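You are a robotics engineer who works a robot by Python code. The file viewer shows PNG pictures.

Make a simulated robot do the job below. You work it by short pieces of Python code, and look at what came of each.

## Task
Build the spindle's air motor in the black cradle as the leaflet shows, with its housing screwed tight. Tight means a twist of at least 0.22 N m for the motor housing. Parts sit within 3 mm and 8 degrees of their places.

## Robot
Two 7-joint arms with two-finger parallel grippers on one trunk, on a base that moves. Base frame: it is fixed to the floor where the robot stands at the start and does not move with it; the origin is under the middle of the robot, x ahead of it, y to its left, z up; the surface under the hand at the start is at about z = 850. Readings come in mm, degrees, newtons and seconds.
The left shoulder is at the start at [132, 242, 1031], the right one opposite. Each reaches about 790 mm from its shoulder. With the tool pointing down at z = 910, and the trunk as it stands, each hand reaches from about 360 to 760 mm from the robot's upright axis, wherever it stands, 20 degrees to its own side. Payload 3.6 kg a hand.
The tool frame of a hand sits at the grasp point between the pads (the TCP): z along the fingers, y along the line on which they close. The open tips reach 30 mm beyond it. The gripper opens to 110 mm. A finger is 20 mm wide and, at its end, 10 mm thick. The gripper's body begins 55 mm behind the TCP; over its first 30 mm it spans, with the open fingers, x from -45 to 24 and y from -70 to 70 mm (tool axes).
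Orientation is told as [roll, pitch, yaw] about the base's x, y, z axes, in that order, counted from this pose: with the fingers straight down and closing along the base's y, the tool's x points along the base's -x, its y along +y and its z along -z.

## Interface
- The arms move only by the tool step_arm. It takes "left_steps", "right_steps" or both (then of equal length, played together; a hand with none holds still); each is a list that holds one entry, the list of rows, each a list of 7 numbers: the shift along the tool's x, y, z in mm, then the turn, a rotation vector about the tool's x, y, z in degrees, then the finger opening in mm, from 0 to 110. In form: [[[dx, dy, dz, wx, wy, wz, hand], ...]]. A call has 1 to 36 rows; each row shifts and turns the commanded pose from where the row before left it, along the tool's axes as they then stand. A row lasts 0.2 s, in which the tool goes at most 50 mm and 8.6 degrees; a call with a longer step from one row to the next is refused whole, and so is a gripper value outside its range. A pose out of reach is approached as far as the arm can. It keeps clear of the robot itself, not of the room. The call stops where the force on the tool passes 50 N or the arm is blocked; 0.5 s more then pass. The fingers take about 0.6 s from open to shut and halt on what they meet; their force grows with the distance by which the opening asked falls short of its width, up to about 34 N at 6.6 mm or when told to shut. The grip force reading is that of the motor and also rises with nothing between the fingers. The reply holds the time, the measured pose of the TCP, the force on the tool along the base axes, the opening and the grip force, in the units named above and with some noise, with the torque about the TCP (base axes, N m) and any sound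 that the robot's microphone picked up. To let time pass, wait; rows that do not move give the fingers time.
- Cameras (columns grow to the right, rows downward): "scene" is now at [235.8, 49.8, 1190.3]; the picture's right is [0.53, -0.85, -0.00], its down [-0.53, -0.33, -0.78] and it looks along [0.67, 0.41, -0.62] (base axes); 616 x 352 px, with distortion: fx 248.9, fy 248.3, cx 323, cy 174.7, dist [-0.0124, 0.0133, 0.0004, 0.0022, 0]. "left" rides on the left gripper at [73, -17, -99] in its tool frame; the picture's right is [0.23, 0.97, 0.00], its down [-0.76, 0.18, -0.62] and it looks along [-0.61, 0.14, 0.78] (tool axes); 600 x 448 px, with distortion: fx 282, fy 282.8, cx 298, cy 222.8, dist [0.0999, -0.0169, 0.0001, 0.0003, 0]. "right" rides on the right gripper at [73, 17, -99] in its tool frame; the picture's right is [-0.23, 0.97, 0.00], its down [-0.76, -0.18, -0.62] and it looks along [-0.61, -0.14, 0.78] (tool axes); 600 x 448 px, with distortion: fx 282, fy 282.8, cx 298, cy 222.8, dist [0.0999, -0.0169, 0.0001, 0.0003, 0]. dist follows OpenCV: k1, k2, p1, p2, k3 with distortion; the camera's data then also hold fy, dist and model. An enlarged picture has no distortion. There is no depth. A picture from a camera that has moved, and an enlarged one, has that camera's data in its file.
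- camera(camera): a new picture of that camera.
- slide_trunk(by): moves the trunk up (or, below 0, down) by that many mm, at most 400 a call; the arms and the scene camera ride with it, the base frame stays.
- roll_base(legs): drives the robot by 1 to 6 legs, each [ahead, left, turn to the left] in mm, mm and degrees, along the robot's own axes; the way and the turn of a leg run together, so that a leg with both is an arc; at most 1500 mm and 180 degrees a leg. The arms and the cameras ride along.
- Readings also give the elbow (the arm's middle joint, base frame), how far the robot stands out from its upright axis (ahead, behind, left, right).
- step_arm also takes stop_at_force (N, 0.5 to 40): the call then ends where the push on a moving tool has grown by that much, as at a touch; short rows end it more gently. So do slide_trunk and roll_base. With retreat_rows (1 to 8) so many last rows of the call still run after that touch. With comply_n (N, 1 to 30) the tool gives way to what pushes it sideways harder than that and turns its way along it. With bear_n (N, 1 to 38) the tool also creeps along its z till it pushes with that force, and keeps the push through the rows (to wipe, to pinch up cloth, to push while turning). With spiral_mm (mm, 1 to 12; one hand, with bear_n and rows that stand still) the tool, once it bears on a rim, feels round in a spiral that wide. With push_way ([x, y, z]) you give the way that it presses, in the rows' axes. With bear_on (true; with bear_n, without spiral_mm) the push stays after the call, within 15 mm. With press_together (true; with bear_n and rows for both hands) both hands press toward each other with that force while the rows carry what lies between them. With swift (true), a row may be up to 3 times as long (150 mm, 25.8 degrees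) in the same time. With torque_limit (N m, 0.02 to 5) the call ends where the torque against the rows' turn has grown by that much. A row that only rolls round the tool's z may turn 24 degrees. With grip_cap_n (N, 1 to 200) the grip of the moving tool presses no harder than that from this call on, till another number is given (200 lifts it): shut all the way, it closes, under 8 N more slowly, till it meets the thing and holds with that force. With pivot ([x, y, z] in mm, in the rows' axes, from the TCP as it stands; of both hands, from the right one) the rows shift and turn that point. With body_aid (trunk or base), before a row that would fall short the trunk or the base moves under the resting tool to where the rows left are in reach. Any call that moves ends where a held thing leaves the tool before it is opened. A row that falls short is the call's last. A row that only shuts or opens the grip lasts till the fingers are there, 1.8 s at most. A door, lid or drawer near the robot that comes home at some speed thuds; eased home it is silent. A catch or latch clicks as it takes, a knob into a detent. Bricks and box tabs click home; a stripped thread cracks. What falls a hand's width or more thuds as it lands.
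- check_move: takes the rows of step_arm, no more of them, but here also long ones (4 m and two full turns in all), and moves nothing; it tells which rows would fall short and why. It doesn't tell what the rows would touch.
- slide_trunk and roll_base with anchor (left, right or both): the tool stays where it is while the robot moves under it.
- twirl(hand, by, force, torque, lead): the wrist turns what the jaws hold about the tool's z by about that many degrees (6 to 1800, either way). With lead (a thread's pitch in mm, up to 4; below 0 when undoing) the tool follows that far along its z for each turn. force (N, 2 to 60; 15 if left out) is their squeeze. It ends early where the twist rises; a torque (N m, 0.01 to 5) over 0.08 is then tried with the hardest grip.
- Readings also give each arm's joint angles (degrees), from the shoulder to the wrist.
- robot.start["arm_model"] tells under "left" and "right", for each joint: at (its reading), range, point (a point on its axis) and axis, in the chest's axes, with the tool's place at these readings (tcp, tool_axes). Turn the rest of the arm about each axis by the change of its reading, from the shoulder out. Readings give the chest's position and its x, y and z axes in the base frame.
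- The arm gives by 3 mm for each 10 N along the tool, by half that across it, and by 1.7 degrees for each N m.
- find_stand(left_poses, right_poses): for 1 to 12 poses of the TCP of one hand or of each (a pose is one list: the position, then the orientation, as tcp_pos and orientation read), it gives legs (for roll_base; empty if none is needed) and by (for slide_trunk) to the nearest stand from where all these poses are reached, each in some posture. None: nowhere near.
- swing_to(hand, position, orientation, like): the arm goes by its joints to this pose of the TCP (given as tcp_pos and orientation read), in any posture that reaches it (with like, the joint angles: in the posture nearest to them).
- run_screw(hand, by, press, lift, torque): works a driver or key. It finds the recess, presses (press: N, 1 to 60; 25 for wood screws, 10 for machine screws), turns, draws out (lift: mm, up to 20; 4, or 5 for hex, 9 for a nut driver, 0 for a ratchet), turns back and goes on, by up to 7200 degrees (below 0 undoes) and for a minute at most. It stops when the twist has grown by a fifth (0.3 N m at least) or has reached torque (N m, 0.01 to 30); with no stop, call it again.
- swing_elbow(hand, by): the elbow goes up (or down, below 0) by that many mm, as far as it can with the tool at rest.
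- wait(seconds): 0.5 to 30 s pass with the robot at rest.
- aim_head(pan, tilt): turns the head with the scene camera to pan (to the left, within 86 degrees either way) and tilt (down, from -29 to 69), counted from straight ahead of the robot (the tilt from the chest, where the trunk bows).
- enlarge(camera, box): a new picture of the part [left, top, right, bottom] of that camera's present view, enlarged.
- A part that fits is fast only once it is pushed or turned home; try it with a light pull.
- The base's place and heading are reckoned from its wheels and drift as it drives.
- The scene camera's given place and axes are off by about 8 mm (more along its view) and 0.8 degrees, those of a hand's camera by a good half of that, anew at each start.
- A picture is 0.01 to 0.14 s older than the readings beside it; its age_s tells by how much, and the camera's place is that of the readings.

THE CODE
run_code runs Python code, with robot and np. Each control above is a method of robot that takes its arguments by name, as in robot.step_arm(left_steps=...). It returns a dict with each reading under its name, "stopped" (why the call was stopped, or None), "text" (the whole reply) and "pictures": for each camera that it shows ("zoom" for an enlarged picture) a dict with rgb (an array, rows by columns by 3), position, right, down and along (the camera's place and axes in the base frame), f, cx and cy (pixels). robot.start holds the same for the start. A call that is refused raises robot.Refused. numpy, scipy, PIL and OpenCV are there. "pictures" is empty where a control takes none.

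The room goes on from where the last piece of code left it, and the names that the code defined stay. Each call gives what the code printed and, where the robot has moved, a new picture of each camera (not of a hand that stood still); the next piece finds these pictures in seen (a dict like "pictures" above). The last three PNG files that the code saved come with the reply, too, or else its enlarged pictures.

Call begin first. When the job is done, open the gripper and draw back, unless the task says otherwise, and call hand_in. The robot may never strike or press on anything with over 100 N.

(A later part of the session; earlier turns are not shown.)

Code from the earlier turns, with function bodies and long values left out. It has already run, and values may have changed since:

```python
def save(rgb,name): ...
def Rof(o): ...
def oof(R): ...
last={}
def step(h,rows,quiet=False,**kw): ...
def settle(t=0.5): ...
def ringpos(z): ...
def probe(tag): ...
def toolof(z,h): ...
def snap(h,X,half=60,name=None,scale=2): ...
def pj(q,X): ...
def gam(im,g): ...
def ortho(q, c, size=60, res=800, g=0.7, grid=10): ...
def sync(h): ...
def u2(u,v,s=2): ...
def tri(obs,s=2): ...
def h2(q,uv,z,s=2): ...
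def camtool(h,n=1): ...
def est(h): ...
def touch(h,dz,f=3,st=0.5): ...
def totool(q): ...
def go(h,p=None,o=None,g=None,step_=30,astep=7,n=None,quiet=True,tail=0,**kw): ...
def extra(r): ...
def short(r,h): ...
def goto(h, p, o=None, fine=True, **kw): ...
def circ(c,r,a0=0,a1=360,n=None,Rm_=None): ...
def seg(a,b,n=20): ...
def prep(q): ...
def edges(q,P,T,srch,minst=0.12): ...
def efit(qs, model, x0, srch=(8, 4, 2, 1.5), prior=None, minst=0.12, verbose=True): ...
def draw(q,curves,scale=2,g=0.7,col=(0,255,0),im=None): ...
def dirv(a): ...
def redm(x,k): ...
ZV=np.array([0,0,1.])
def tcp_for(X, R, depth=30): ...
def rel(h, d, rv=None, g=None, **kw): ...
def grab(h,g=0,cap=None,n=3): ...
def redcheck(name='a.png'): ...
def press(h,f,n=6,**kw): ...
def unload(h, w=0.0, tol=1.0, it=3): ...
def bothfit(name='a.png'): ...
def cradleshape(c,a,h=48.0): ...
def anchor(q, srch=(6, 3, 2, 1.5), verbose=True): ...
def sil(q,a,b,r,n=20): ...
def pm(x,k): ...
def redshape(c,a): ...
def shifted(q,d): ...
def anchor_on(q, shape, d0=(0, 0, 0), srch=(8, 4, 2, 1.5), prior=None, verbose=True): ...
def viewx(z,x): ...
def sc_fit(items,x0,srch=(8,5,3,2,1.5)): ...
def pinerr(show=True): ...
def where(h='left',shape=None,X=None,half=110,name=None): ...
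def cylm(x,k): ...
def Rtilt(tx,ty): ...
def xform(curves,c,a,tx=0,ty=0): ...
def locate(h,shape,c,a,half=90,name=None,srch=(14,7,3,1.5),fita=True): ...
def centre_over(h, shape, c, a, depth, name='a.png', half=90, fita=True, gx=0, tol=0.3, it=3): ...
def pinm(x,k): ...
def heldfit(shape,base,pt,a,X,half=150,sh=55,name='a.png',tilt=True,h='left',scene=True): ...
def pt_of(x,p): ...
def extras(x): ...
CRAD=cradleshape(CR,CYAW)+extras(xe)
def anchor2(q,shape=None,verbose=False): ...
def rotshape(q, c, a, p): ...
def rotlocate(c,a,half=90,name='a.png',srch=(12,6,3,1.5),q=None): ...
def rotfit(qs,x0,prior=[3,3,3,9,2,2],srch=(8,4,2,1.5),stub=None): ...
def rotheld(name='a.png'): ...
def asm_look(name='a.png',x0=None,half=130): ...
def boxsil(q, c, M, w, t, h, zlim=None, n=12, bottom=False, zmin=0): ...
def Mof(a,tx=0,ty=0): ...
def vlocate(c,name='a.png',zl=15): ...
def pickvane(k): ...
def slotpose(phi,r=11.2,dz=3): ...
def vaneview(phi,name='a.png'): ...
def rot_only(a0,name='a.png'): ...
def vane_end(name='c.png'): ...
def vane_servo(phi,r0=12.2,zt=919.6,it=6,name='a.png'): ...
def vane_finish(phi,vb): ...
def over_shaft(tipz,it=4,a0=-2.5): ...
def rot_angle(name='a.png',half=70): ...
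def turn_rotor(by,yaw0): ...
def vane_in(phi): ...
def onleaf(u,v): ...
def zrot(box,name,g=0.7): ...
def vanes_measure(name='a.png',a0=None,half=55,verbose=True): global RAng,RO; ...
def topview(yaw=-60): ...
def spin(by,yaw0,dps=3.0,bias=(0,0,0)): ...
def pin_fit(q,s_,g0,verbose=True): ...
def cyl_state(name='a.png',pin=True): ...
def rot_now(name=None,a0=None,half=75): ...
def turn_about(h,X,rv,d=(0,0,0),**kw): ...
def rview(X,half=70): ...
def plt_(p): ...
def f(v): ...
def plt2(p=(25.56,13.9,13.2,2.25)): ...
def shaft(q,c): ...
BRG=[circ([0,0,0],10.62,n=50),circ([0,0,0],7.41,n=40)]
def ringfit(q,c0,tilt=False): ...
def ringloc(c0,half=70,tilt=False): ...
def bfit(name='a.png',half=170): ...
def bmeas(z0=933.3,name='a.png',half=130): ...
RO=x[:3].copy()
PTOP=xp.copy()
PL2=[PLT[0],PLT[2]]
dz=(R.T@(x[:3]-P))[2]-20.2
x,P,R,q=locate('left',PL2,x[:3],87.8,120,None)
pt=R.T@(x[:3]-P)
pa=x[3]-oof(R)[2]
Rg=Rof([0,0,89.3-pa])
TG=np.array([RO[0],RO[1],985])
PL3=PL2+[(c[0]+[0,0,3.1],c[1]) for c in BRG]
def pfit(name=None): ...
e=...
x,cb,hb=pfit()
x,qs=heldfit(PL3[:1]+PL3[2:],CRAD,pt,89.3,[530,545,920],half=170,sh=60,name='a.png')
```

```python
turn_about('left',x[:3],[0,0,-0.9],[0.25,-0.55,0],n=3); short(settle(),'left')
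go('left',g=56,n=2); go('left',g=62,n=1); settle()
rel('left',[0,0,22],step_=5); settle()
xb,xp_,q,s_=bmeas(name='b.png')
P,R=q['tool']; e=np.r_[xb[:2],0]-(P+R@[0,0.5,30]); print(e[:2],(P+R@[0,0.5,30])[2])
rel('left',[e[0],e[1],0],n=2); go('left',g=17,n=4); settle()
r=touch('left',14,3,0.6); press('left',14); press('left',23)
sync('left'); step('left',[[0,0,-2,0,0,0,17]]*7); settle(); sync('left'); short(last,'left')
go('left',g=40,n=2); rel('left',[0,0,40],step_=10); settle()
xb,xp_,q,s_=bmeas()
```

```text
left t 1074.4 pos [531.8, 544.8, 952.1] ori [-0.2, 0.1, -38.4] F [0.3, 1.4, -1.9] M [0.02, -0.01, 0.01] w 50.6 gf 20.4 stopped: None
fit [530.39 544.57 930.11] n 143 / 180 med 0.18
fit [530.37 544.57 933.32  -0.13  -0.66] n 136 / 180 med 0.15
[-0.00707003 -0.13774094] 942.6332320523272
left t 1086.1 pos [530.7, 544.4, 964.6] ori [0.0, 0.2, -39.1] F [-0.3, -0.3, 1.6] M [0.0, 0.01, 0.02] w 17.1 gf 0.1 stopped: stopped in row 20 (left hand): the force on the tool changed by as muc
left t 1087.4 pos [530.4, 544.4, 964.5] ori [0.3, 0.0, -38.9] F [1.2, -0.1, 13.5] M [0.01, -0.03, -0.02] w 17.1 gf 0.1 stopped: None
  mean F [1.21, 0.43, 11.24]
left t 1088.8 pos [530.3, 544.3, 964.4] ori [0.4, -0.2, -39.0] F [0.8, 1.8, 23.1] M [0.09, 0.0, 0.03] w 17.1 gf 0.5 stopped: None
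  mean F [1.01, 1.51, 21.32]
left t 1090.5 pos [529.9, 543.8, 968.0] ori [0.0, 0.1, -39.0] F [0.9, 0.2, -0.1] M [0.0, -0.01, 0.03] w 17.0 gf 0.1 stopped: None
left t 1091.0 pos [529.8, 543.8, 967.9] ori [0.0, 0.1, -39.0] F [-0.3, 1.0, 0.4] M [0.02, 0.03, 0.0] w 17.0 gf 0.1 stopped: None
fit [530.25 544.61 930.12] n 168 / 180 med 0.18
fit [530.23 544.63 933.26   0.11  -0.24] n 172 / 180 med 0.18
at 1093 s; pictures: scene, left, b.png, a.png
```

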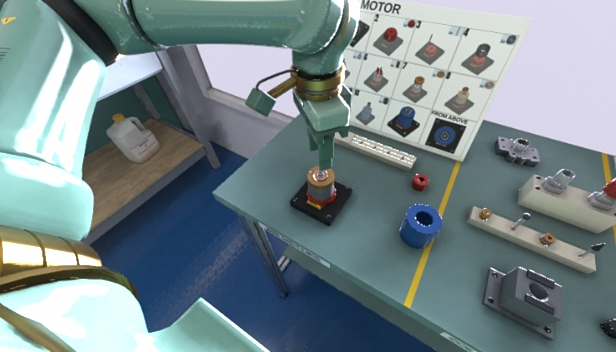

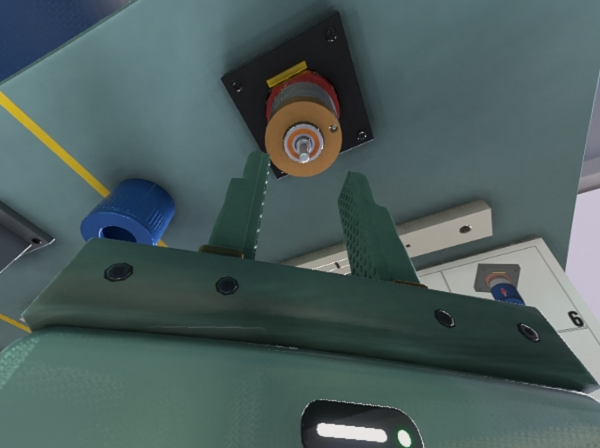

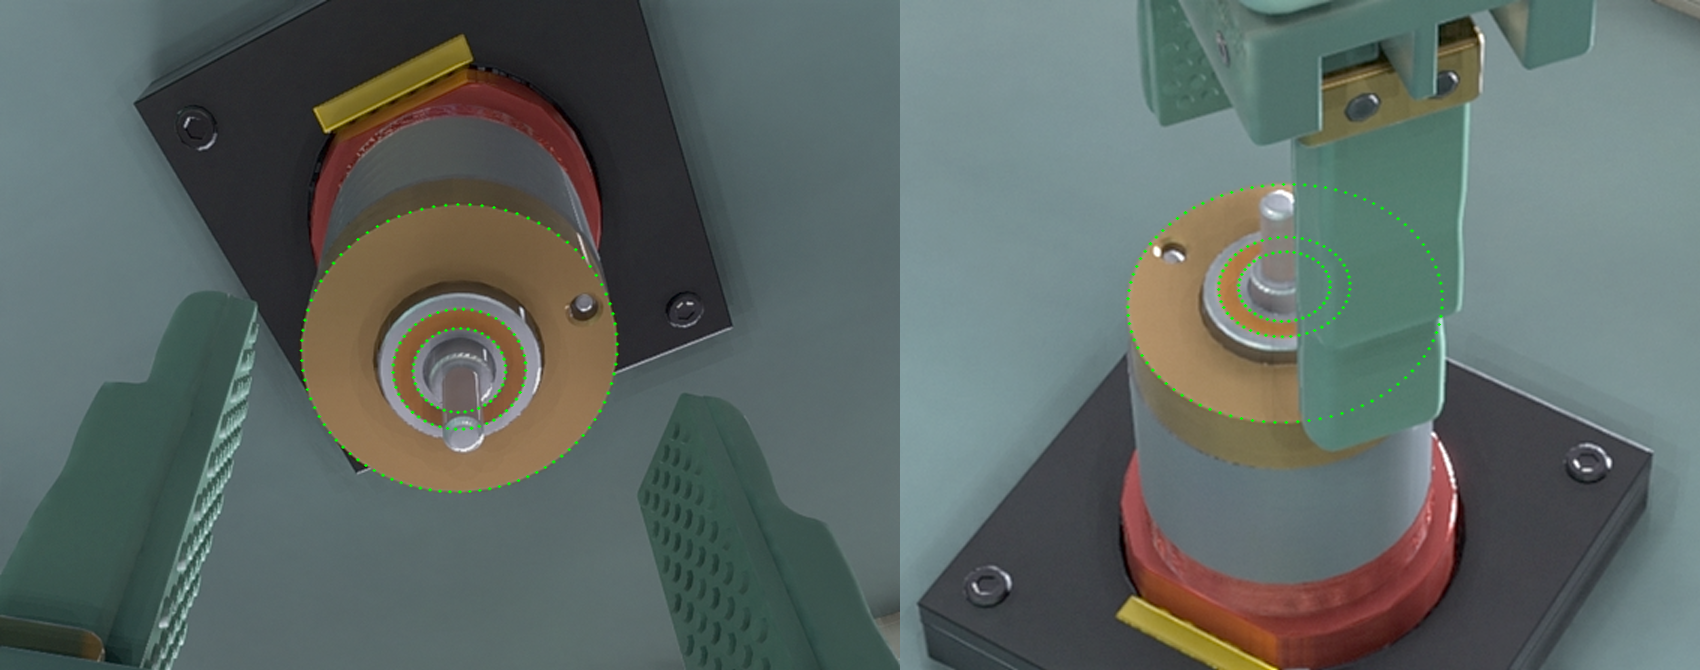

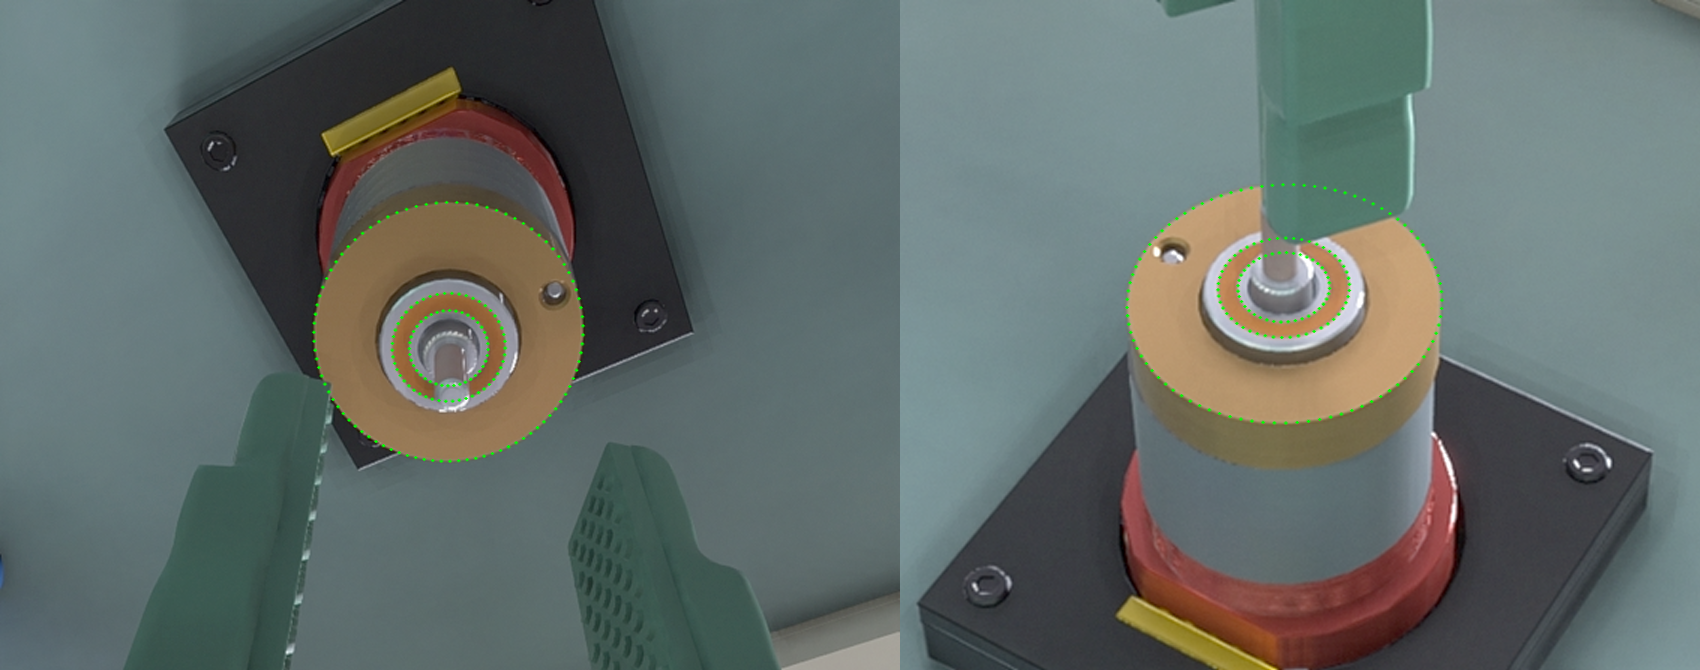

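```python
PLC=xp_.copy()
HC=np.array([552,352,912.])
hv=[]
for yaw,off in [(-41,[-10,0,85]),(-130,[-25,0,85]),(30,[10,-5,85])]:
    Rg=Rof([0,0,yaw]); go('left',HC-Rg@np.array(off,float)+[0,0,10],Rg,g=84,step_=25,astep=8); settle()
    hv.append(snap('left',HC-[0,0,15],130))
for q,n in zip(hv,'abc'): save(draw(q,[]),n+'.png')
```

```text
at 1105 s; pictures: scene, left, a.png, b.png, c.png
```

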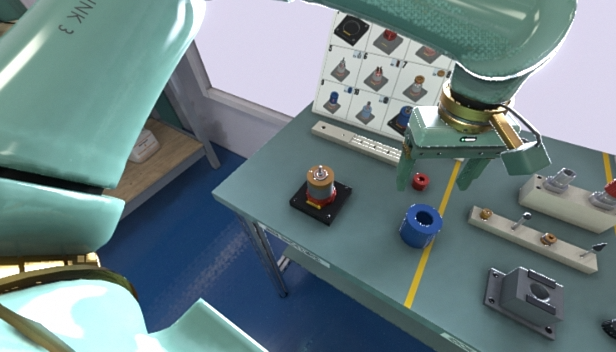

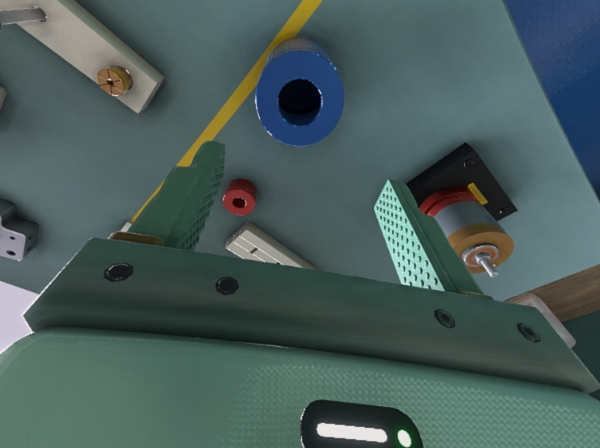

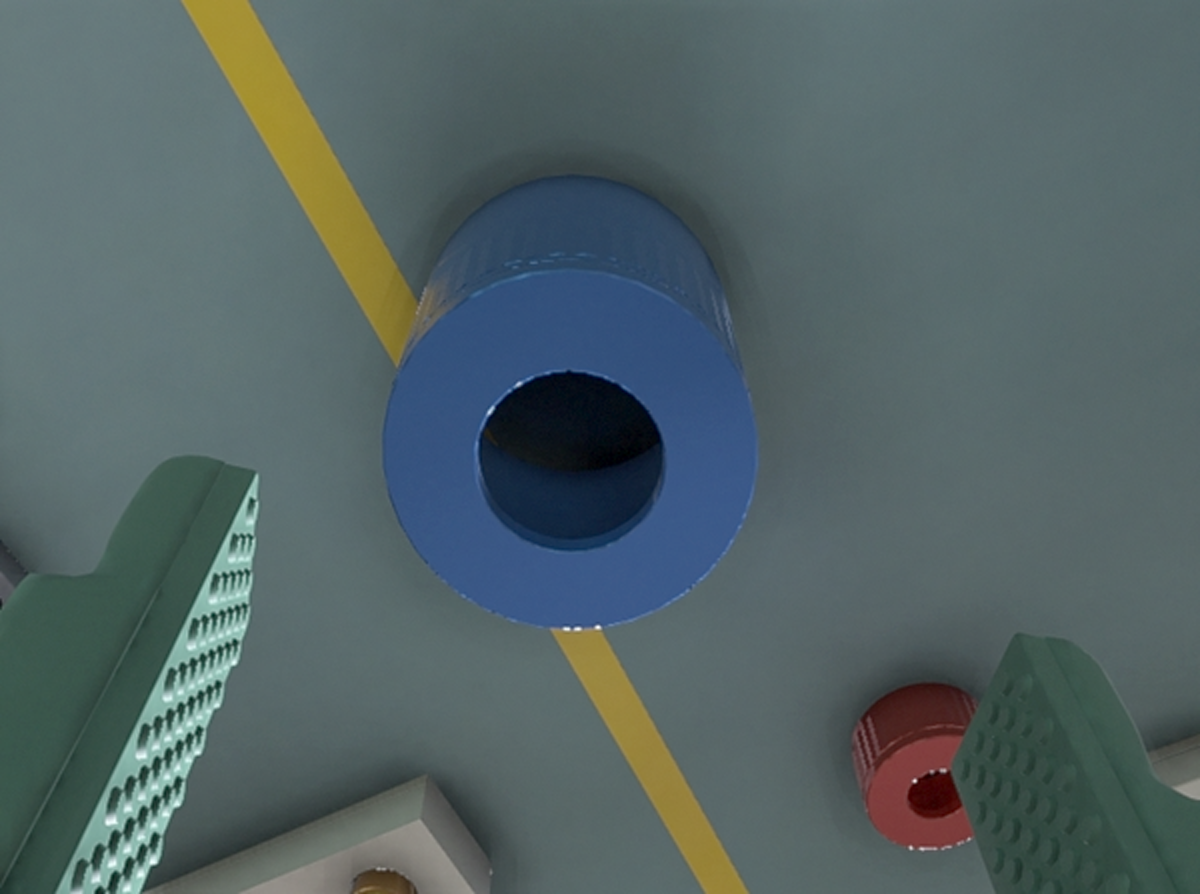

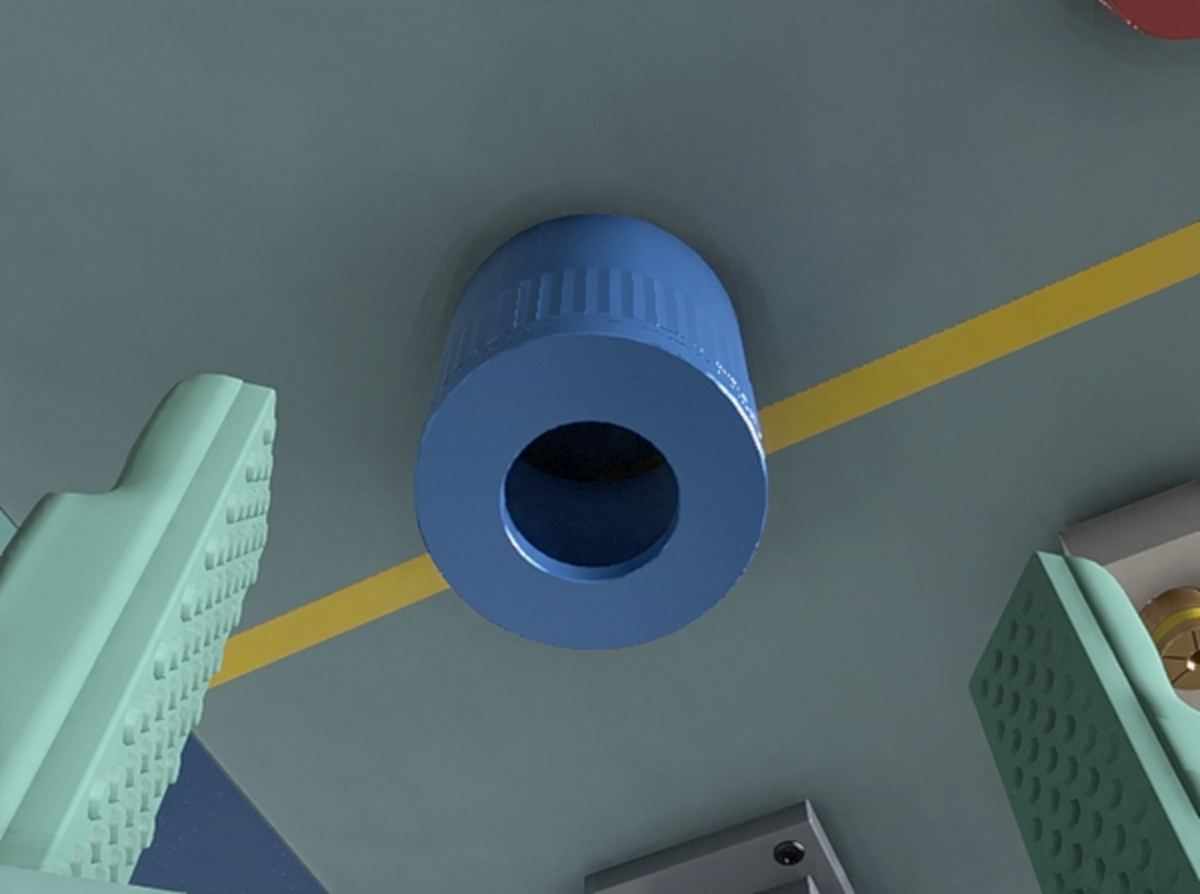

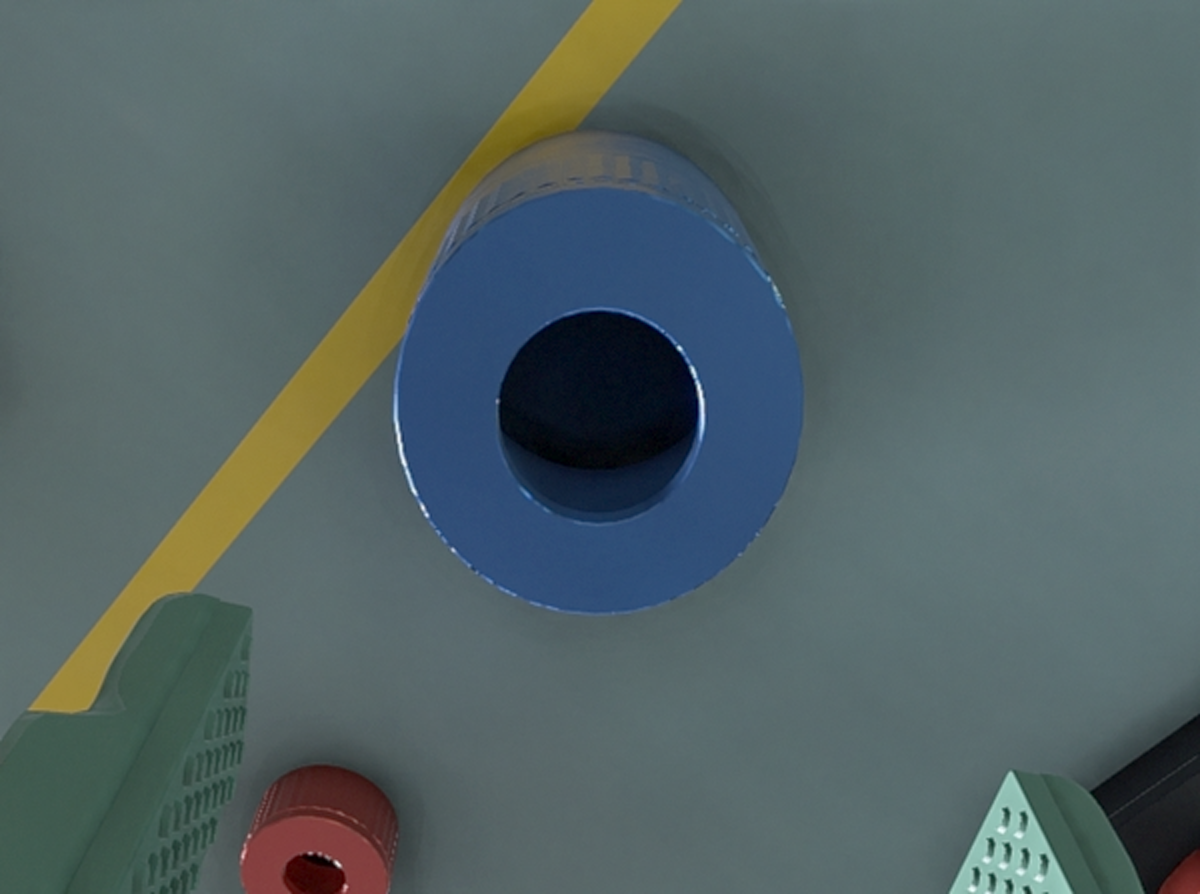

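```python
c0,er=tri([(hv[0],(571,458)),(hv[1],(592,499)),(hv[2],(601,413))]); print(c0,er)
print(np.linalg.norm(h2(hv[2],(803,400),c0[2])-c0),np.linalg.norm(h2(hv[2],(703,413),c0[2])-c0))
def az(q,c): d=q['position']-c; return np.degrees(np.arctan2(d[1],d[0]))
def hous(q,c,p,bottom=True):
    # p: R, hole R, height, chamfer
    c=np.array(c,float); a=az(q,c)
    L=[circ(c-ZV*0.5,p[1],a-80,a+80,n=30),circ(c-ZV*0.7,p[0]-0.1,a+90,a+270,n=50)]
    if bottom: L.append(circ(c-ZV*(p[2]-0.5),p[0],a-55,a+55,n=30))
    return L
s_=snap('scene',c0-[0,0,25],45)
qs=hv+[s_]
def hm(x,k): return hous(qs[k],x[:3]+x[6+3*k:9+3*k],x[3:6])+(sil(qs[k],x[:3]+x[6+3*k:9+3*k]-ZV*3,x[:3]+x[6+3*k:9+3*k]-ZV*55,x[3],14) if k==3 else [])
xh=efit(qs,hm,np.r_[c0,29.7,14.7,c0[2]-851.7,np.zeros(12)],srch=(12,6,3,1.5),prior=[9]*6+[.1]*9+[1]*3)
save(np.hstack([draw(qs[k],hm(xh,k),1.5) for k in (0,1)]),'a.png'); save(draw(s_,hm(xh,3)),'b.png')
```

```text
[548.33 347.75 908.76] [0.66, 0.57, 0.62]
29.800236576242195 15.266515646996844
fit [548.75 348.17 912.86  29.62  14.85  59.73  -0.37   0.22   0.03   0.03  -0.04  -0.03  -0.01   0.    -3.31   0.53   0.03  -4.27] n 468 / 468 med 0.3
at 1105 s; pictures: a.png, b.png
```

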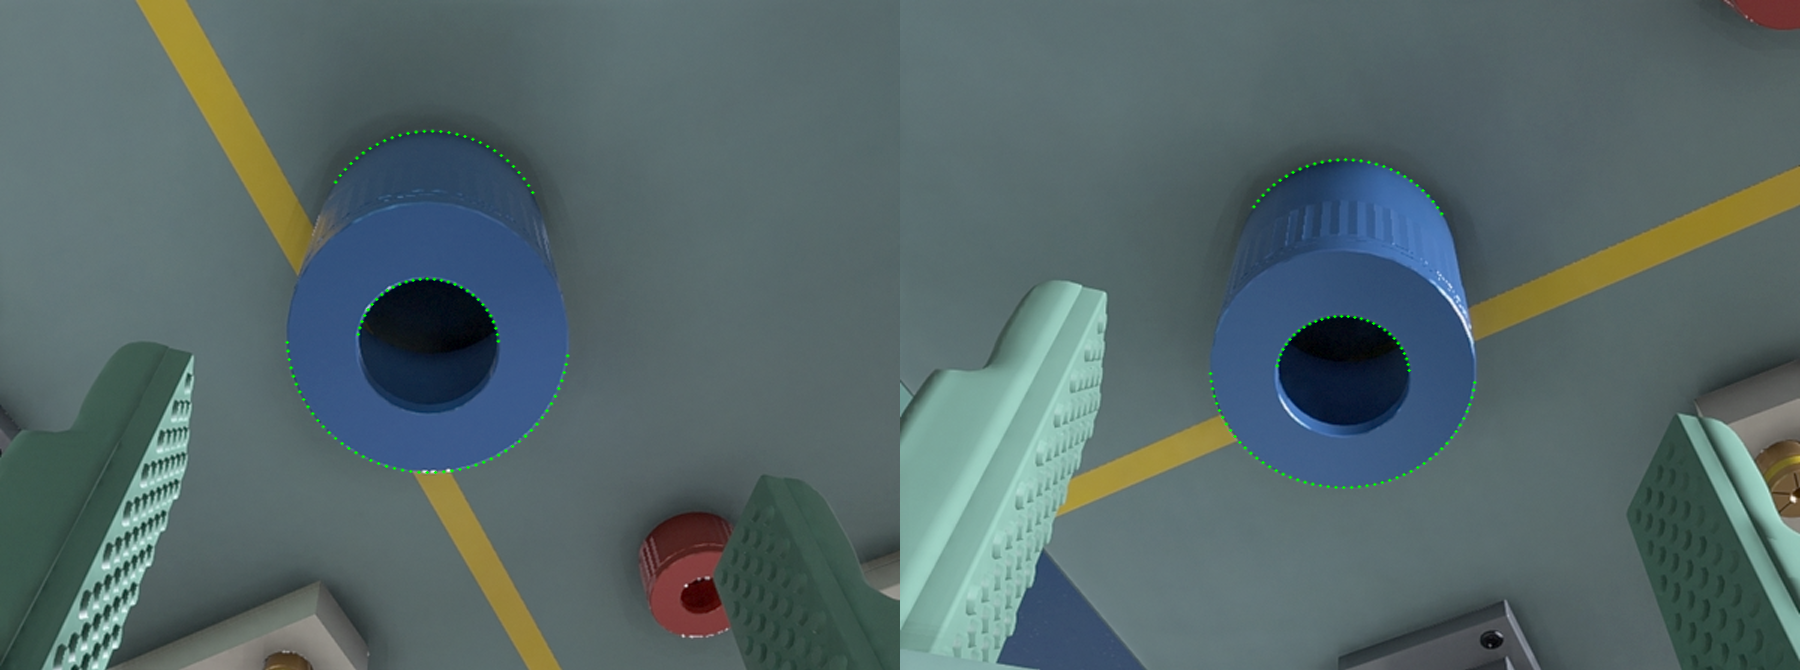

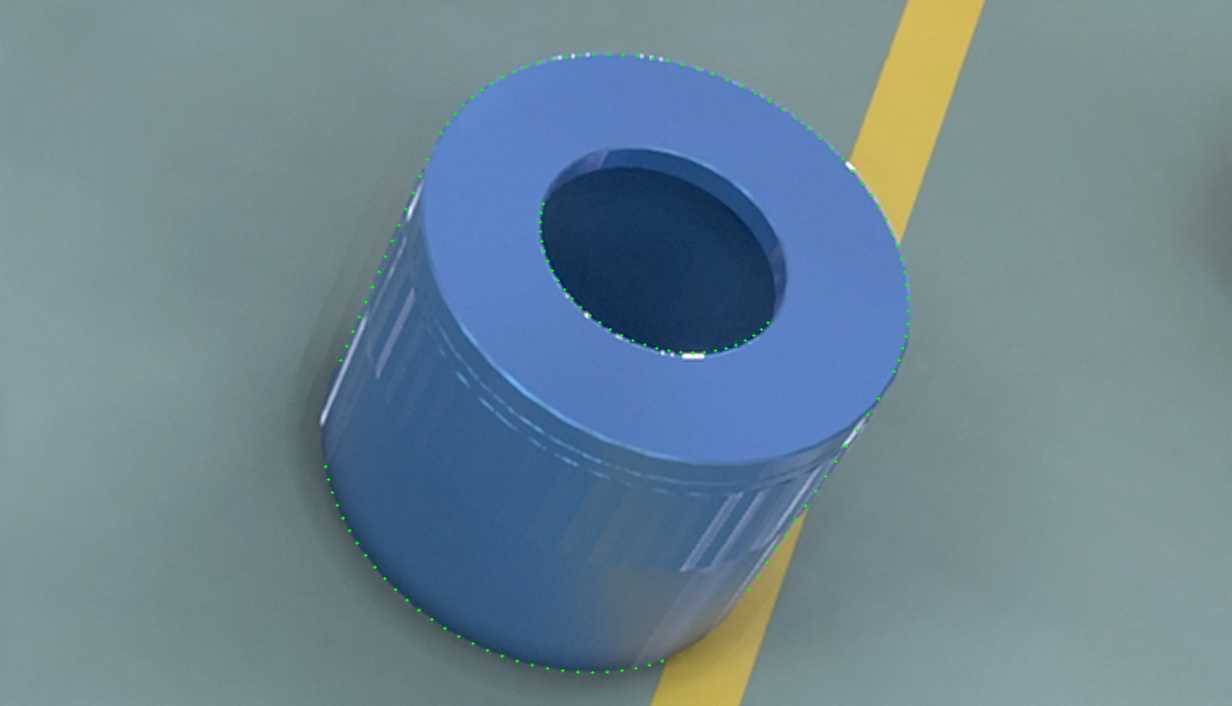

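```python
HP=[29.7,14.9,59.8]; HC=np.array([548.7,348.2,911.6])
def hloc(c,half=150,name=None,tilt=False,bottom=True):
    q=snap('left',np.array(c)-[0,0,12],half); P,R=q['tool']
    base=[(P_-np.array(c),T_) for P_,T_ in hous(q,c,HP,bottom)]
    x=efit([q],lambda x,k:xform(base,x[:3],0,x[3],x[4]),np.r_[c,0,0],srch=(12,6,3,1.5),prior=[9,9,9]+[3 if tilt else .01]*2)
    print(' rel',(R.T@(x[:3]-P)).round(2),oof(R).round(2))
    if name: save(draw(q,xform(base,x[:3],0,x[3],x[4])),name)
    return x,P,R,q
Rg=Rof([0,0,-41]); go('left',tcp_for(HC,Rg,70),Rg,g=80,step_=20,astep=8); goto('left',tcp_for(HC,Rg,42),Rg,step_=12)
x,P,R,q=hloc(HC,130); e=x[:3]-(P+R@[0,0.5,42]); rel('left',e,n=2)
r=touch('left',40,4,3); settle()
for i in range(4):
    x,P,R,q=hloc(x[:3],160,'a.png'); e=x[:3]-(P+R@[0,0.5,2])
    if np.linalg.norm(e[:2])<0.35: break
    if i<3: rel('left',e*[.75,.75,.5],n=2); settle()
```

```text
fit [548.06 349.26 912.16  -0.     0.  ] n 110 / 110 med 0.25
 rel [ 0.66  1.07 40.97] [  0.31  -0.1  -41.1 ]
fit [547.61 348.05 911.36   0.     0.  ] n 110 / 110 med 0.24
 rel [-0.48  0.73  1.77] [  0.34  -0.01 -41.13]
fit [547.66 348.02 911.22   0.     0.01] n 110 / 110 med 0.24
 rel [-0.03  0.56  2.41] [  0.34  -0.01 -41.13]
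at 1115 s; pictures: scene, left, a.png
```

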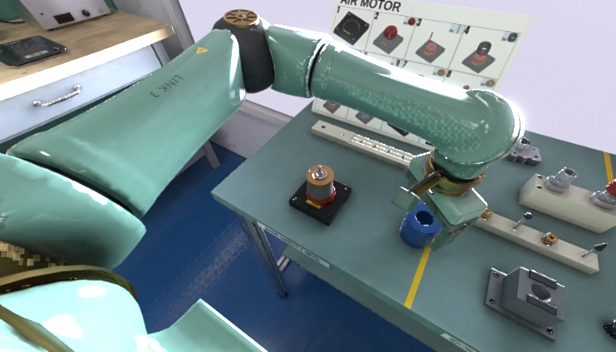

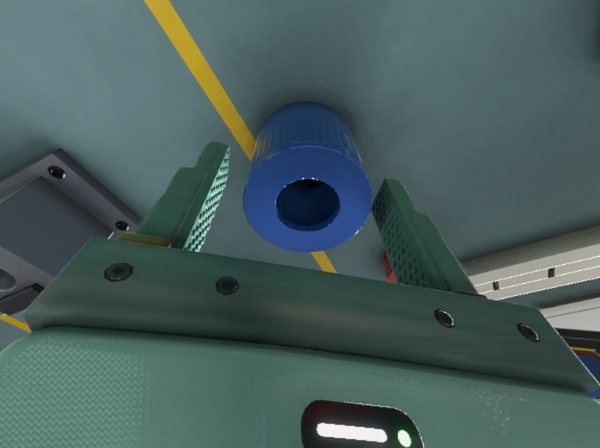

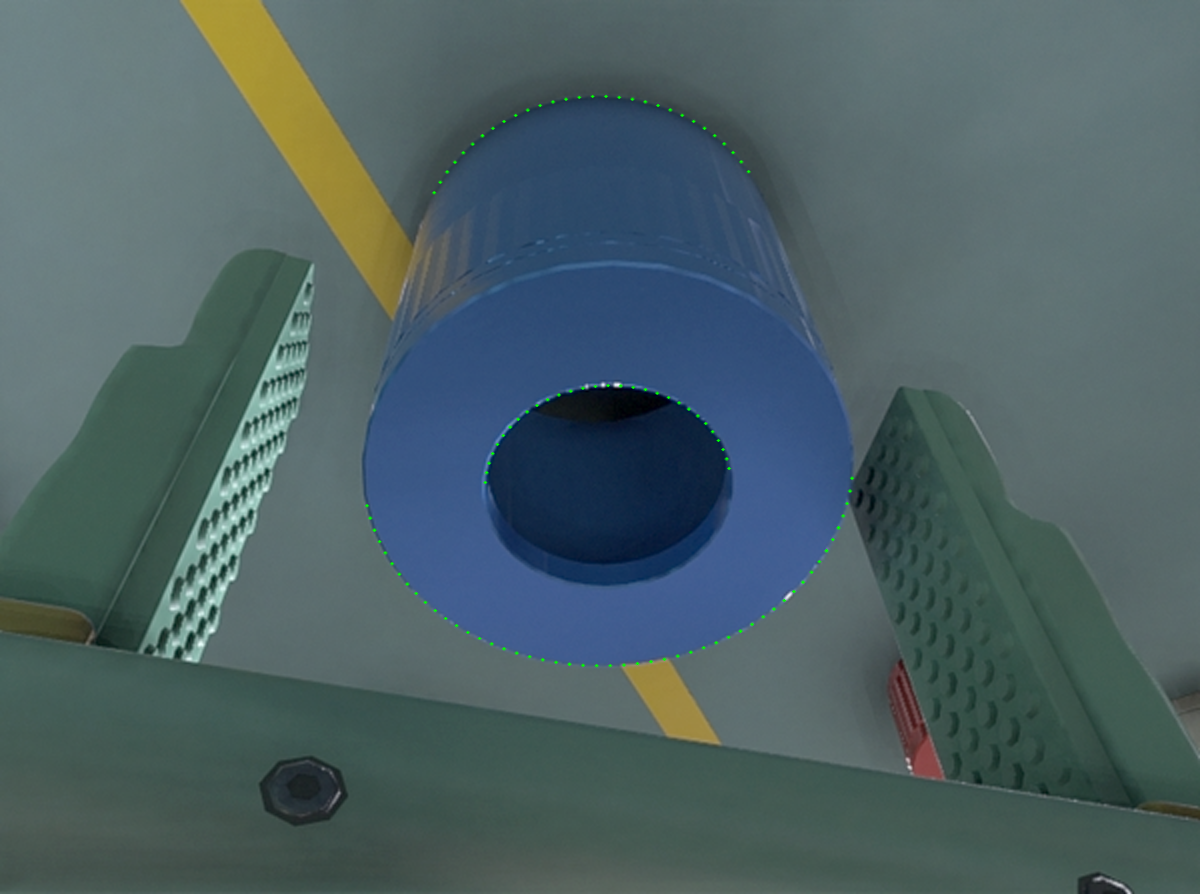

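```python
turn_about('left',x[:3],[-0.25,0,0],n=2); settle()
grab('left',65,n=2); grab('left',0,cap=25); short(settle(),'left')
x,P,R,q=hloc(x[:3],160,None,tilt=True)
rel('left',[0,0,12],step_=4); r=settle(); print(r['left_mean force'])
x,P,R,q=hloc(x[:3]+[0,0,12],160,None,tilt=True); pt=R.T@(x[:3]-P); axT=R.T@(Rtilt(x[3],x[4])@ZV); print(pt,axT)
rel('left',[0,0,115],step_=25)
Rg=Rof([0,0,-41]); TG=np.array([PLC[0],PLC[1],1035])
go('left',TG-Rg@pt,Rg,step_=25); goto('left',TG-[0,0,15]-Rg@pt,Rg,step_=6)
def hfit(name='a.png',half=200,zc=925,sh=75):
    q=anchor2(snap('left',[530,545,zc],half)); P,R=q['tool']; c=P+R@pt
    s_=anchor2(snap('scene',[530,545,zc+12],sh)); qs=[q,s_]
    b0=[(P_-c,T_) for P_,T_ in hous(q,c,HP)]
    a=az(s_,c); b1=[circ([0,0,-HP[2]+0.5],HP[0],a-80,a+80,n=40)]+[(P_-c,T_) for P_,T_ in sil(s_,c-ZV*35,c-ZV*57,HP[0],12)+sil(s_,c-ZV*2,c-ZV*30,HP[0],12)[:1]]
    m=lambda x,k:xform([b0,b1][k],x[:3],0,x[3],x[4])
    x=efit(qs,m,np.r_[c,0,0],srch=(5,3,1.5),prior=[3,3,3,2,2])
    cb=pt_of(x,[0,0,-HP[2]]); print(' top',x.round(2),'bottom',cb.round(2),'in tool',(R.T@(x[:3]-P)).round(2),oof(R).round(2))
    if name: save(np.hstack([draw(q,m(x,0)+CRAD,1.5),draw(s_,m(x,1)+CRAD,1.9)[:670,200:1000]]),name)
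    return x,cb
x,cb=hfit(sh=100)
```

```text
left t 1116.8 pos [548.4, 347.3, 913.7] ori [0.1, -0.4, -41.0] F [0.3, 0.0, 0.1] M [0.0, -0.03, -0.03] w 65.3 gf 0.0 stopped: None
left t 1117.8 pos [548.5, 346.9, 914.0] ori [-0.1, -0.2, -41.1] F [0.1, 0.3, 1.0] M [0.01, -0.04, -0.01] w 59.2 gf 20.3 stopped: None
left t 1118.3 pos [548.4, 346.9, 913.9] ori [-0.1, -0.2, -41.1] F [0.6, -0.8, -0.7] M [0.01, 0.0, -0.01] w 59.2 gf 20.2 stopped: None
fit [548.87 347.21 912.74   0.07   0.18] n 109 / 110 med 0.16
 rel [-0.16  0.36  1.79] [  0.07  -0.31 -41.03]
[-0.01, -0.32, -1.4]
fit [547.81 347.24 923.24   0.04   0.35] n 109 / 110 med 0.16
 rel [-0.13  0.44  1.77] [  0.    -0.16 -41.05]
[-0.13242969  0.44079417  1.77440321] [-0.00784891  0.00354129 -0.99996293]
fit [ 529.78  544.53 1019.05   -0.16   -0.07] n 181 / 186 med 0.2
Traceback (most recent call last):
  File "code160", line 20, in <module>
    x,cb=hfit(sh=100)
         ~~~~^^^^^^^^
  File "code160", line 17, in hfit
    cb=pt_of(x,[0,0,-HP[2]]); print(' top',x.round(2),'bottom',cb.round(2),'in tool',(R.T@(x[:3]-P)).round(2),oof(R).round(2))
  File "code49", line 27, in pt_of
    def pt_of(x,p): return xform([(np.array([p],float),np.zeros((1,3)))],x[:3],x[3],x[4],x[5])[0][0][0]
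                                                                                         ~^^^
IndexError: index 5 is out of bounds for axis 0 with size 5
at 1126 s; pictures: scene, left, 2094_zoom.png, 2103_zoom.png, 2105_zoom.png
```

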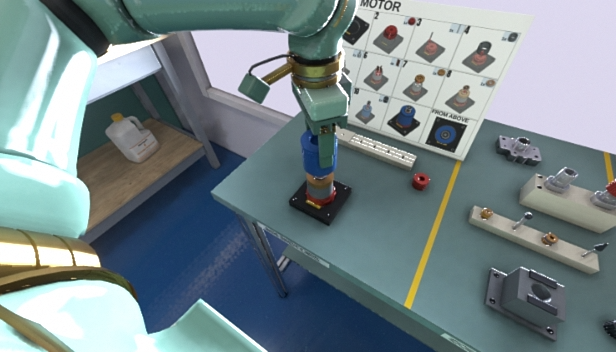

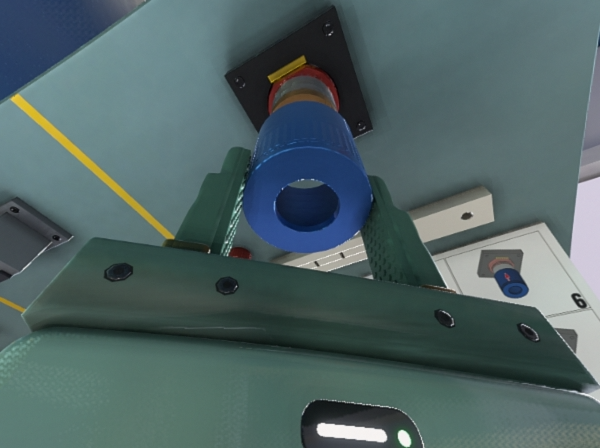

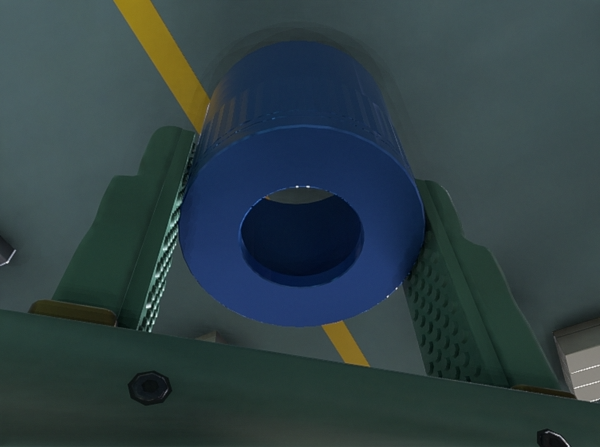

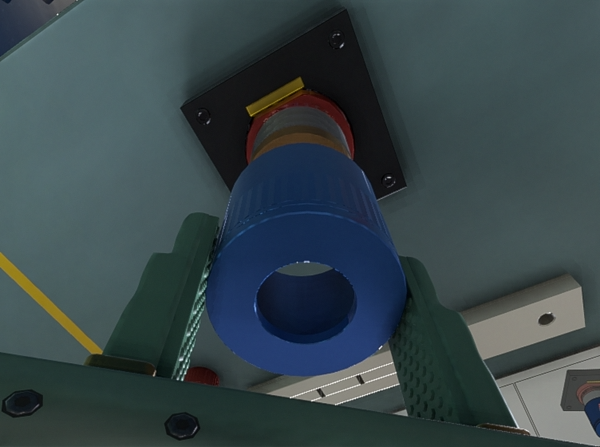

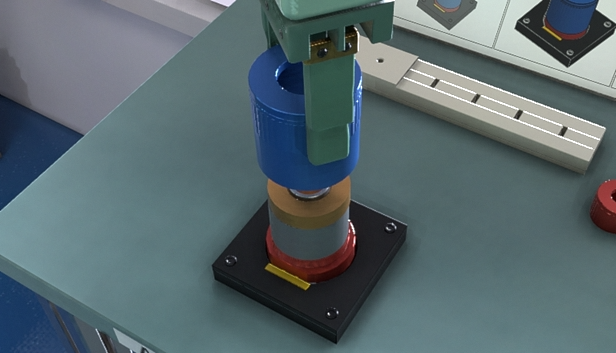

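```python
def hfit(name='a.png',half=200,zc=925,sh=75):
    q=anchor2(snap('left',[530,545,zc],half)); P,R=q['tool']; c=P+R@pt
    s_=anchor2(snap('scene',[530,545,zc+5],sh)); qs=[q,s_]
    b0=[(P_-c,T_) for P_,T_ in hous(q,c,HP)]
    a=az(s_,c); b1=[circ([0,0,-HP[2]+0.5],HP[0],a-80,a+80,n=40)]+[(P_-c,T_) for P_,T_ in sil(s_,c-ZV*35,c-ZV*57,HP[0],12)+sil(s_,c-ZV*2,c-ZV*30,HP[0],12)]
    m=lambda x,k:xform([b0,b1][k],x[:3],0,x[3],x[4])
    x=efit(qs,m,np.r_[c,0,0],srch=(5,3,1.5),prior=[3,3,3,2,2],verbose=False)
    cb=pt_of(np.r_[x[:3],0,x[3:]],[0,0,-HP[2]]); print(' top',x.round(2),'bottom',cb.round(2),'in tool',(R.T@(x[:3]-P)).round(2),oof(R).round(2))
    if name: save(np.hstack([draw(q,m(x,0)+CRAD,1.5),draw(s_,m(x,1)+CRAD,1.9)[:670,200:1000]]),name)
    return x,cb
rel('left',[0.3,0.1,0],n=1); r=touch('left',25.5,3,2); settle()
x,cb=hfit(sh=90); print(PLC)
```

```text
top [529.51 545.27 992.23  -0.33   0.41] bottom [529.08 544.92 932.43] in tool [-0.38  0.42  2.11] [ -0.07  -0.37 -41.03]
[530.24662608 544.61366018 930.12453721]
at 1130 s; pictures: scene, left, a.png
```

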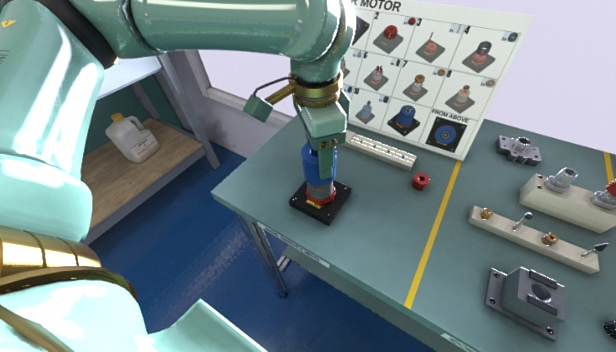

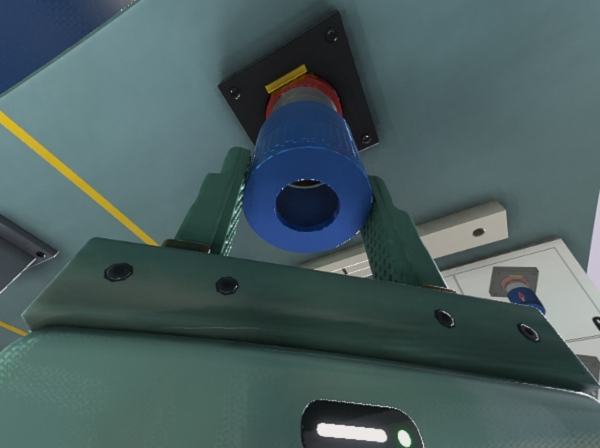

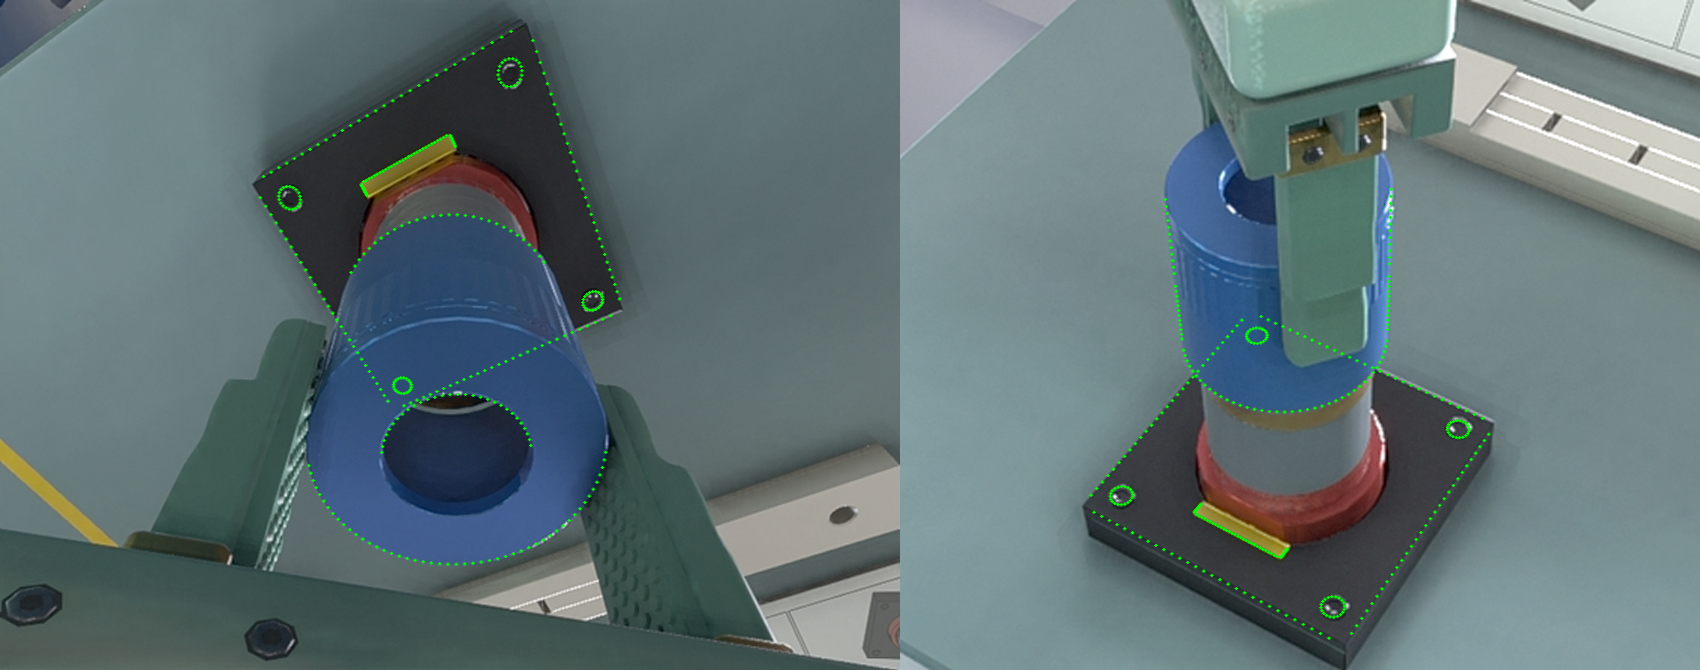

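```python
TGT=np.array([530.15,544.85])
turn_about('left',cb,[0.25,-0.3,0],np.r_[(TGT-cb[:2])*0.85,0],n=3); settle(); x,cb=hfit(None,sh=90)
for i in range(3):
    e=TGT-cb[:2]
    if np.linalg.norm(e)<0.4: break
    rel('left',np.r_[e*0.75,0],n=2); settle(); x,cb=hfit(None,sh=90)
r=touch('left',10,3,0.5); short(settle(),'left'); x,cb=hfit(sh=85)
```

```text
top [530.75 544.32 992.97   0.25   0.38] bottom [530.36 544.58 933.17] in tool [-0.27  0.39  1.97] [  0.29   0.02 -41.11]
left t 1136.1 pos [530.2, 544.6, 986.0] ori [0.4, -0.1, -41.1] F [-0.3, -0.9, 0.2] M [0.02, 0.0, -0.02] w 59.2 gf 20.1 stopped: None
 top [530.59 544.44 982.75   0.32   0.23] bottom [530.36 544.77 922.95] in tool [-0.33  0.38  1.93] [  0.36  -0.1  -40.99]
at 1136 s; pictures: scene, left, a.png
```

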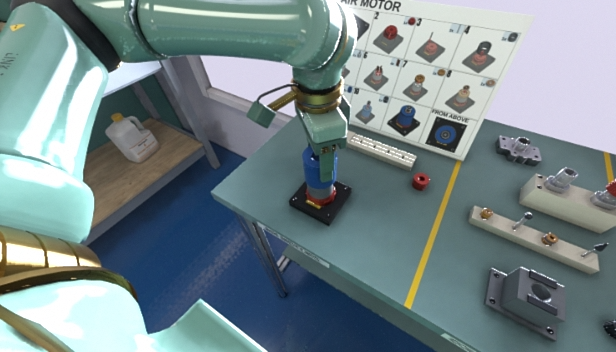

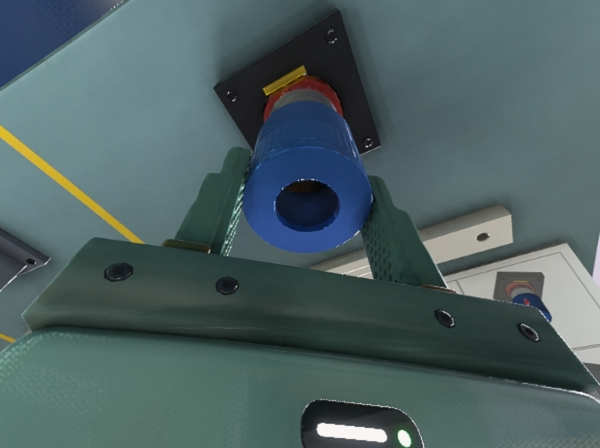

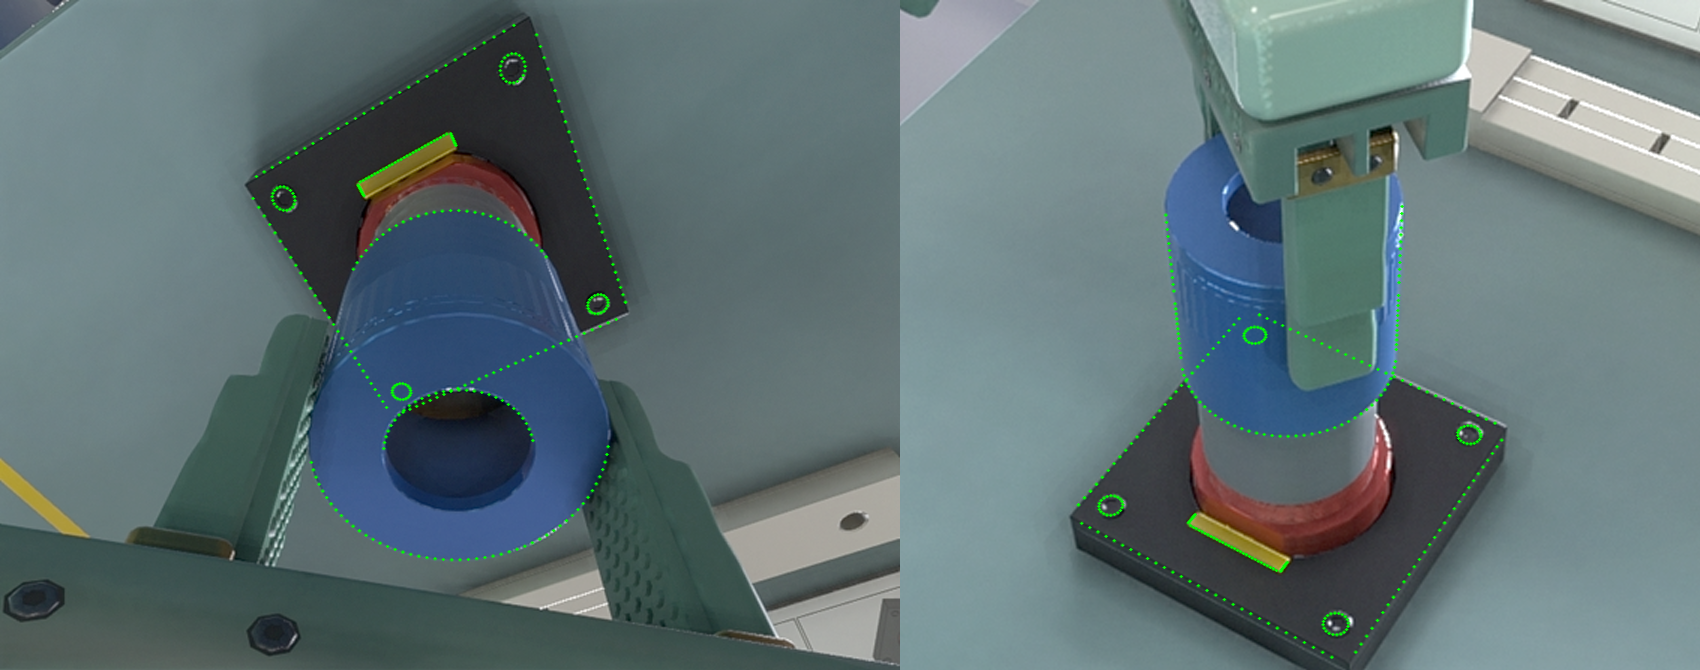

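```python
turn_about('left',cb,[-0.2,-0.15,0],[-0.15,0.25,0],n=2); settle()
r=touch('left',12,3,0.6); short(settle(),'left')
if not r.get('stopped'):
    x,cb=hfit(None,sh=80,zc=915)
    r=touch('left',20,3,0.8); short(settle(),'left')
x,cb=hfit(sh=70,zc=910,half=180)
```

```text
left t 1141.9 pos [529.1, 544.6, 974.4] ori [0.2, -0.4, -41.2] F [-0.1, 0.7, -1.0] M [0.01, -0.01, 0.01] w 59.2 gf 20.5 stopped: None
 top [530.02 544.65 971.14  -0.02   0.09] bottom [529.93 544.63 911.34] in tool [-0.33  0.36  1.98] [  0.18  -0.47 -41.1 ]
left t 1147.8 pos [529.6, 545.2, 954.0] ori [0.2, -0.4, -41.2] F [-0.4, -0.3, -0.5] M [0.01, 0.01, 0.02] w 59.2 gf 20.0 stopped: None
 top [530.38 545.13 951.22   0.18   0.1 ] bottom [530.28 545.32 891.42] in tool [-0.19  0.35  1.81] [  0.21  -0.37 -41.07]
at 1148 s; pictures: scene, left, a.png
```

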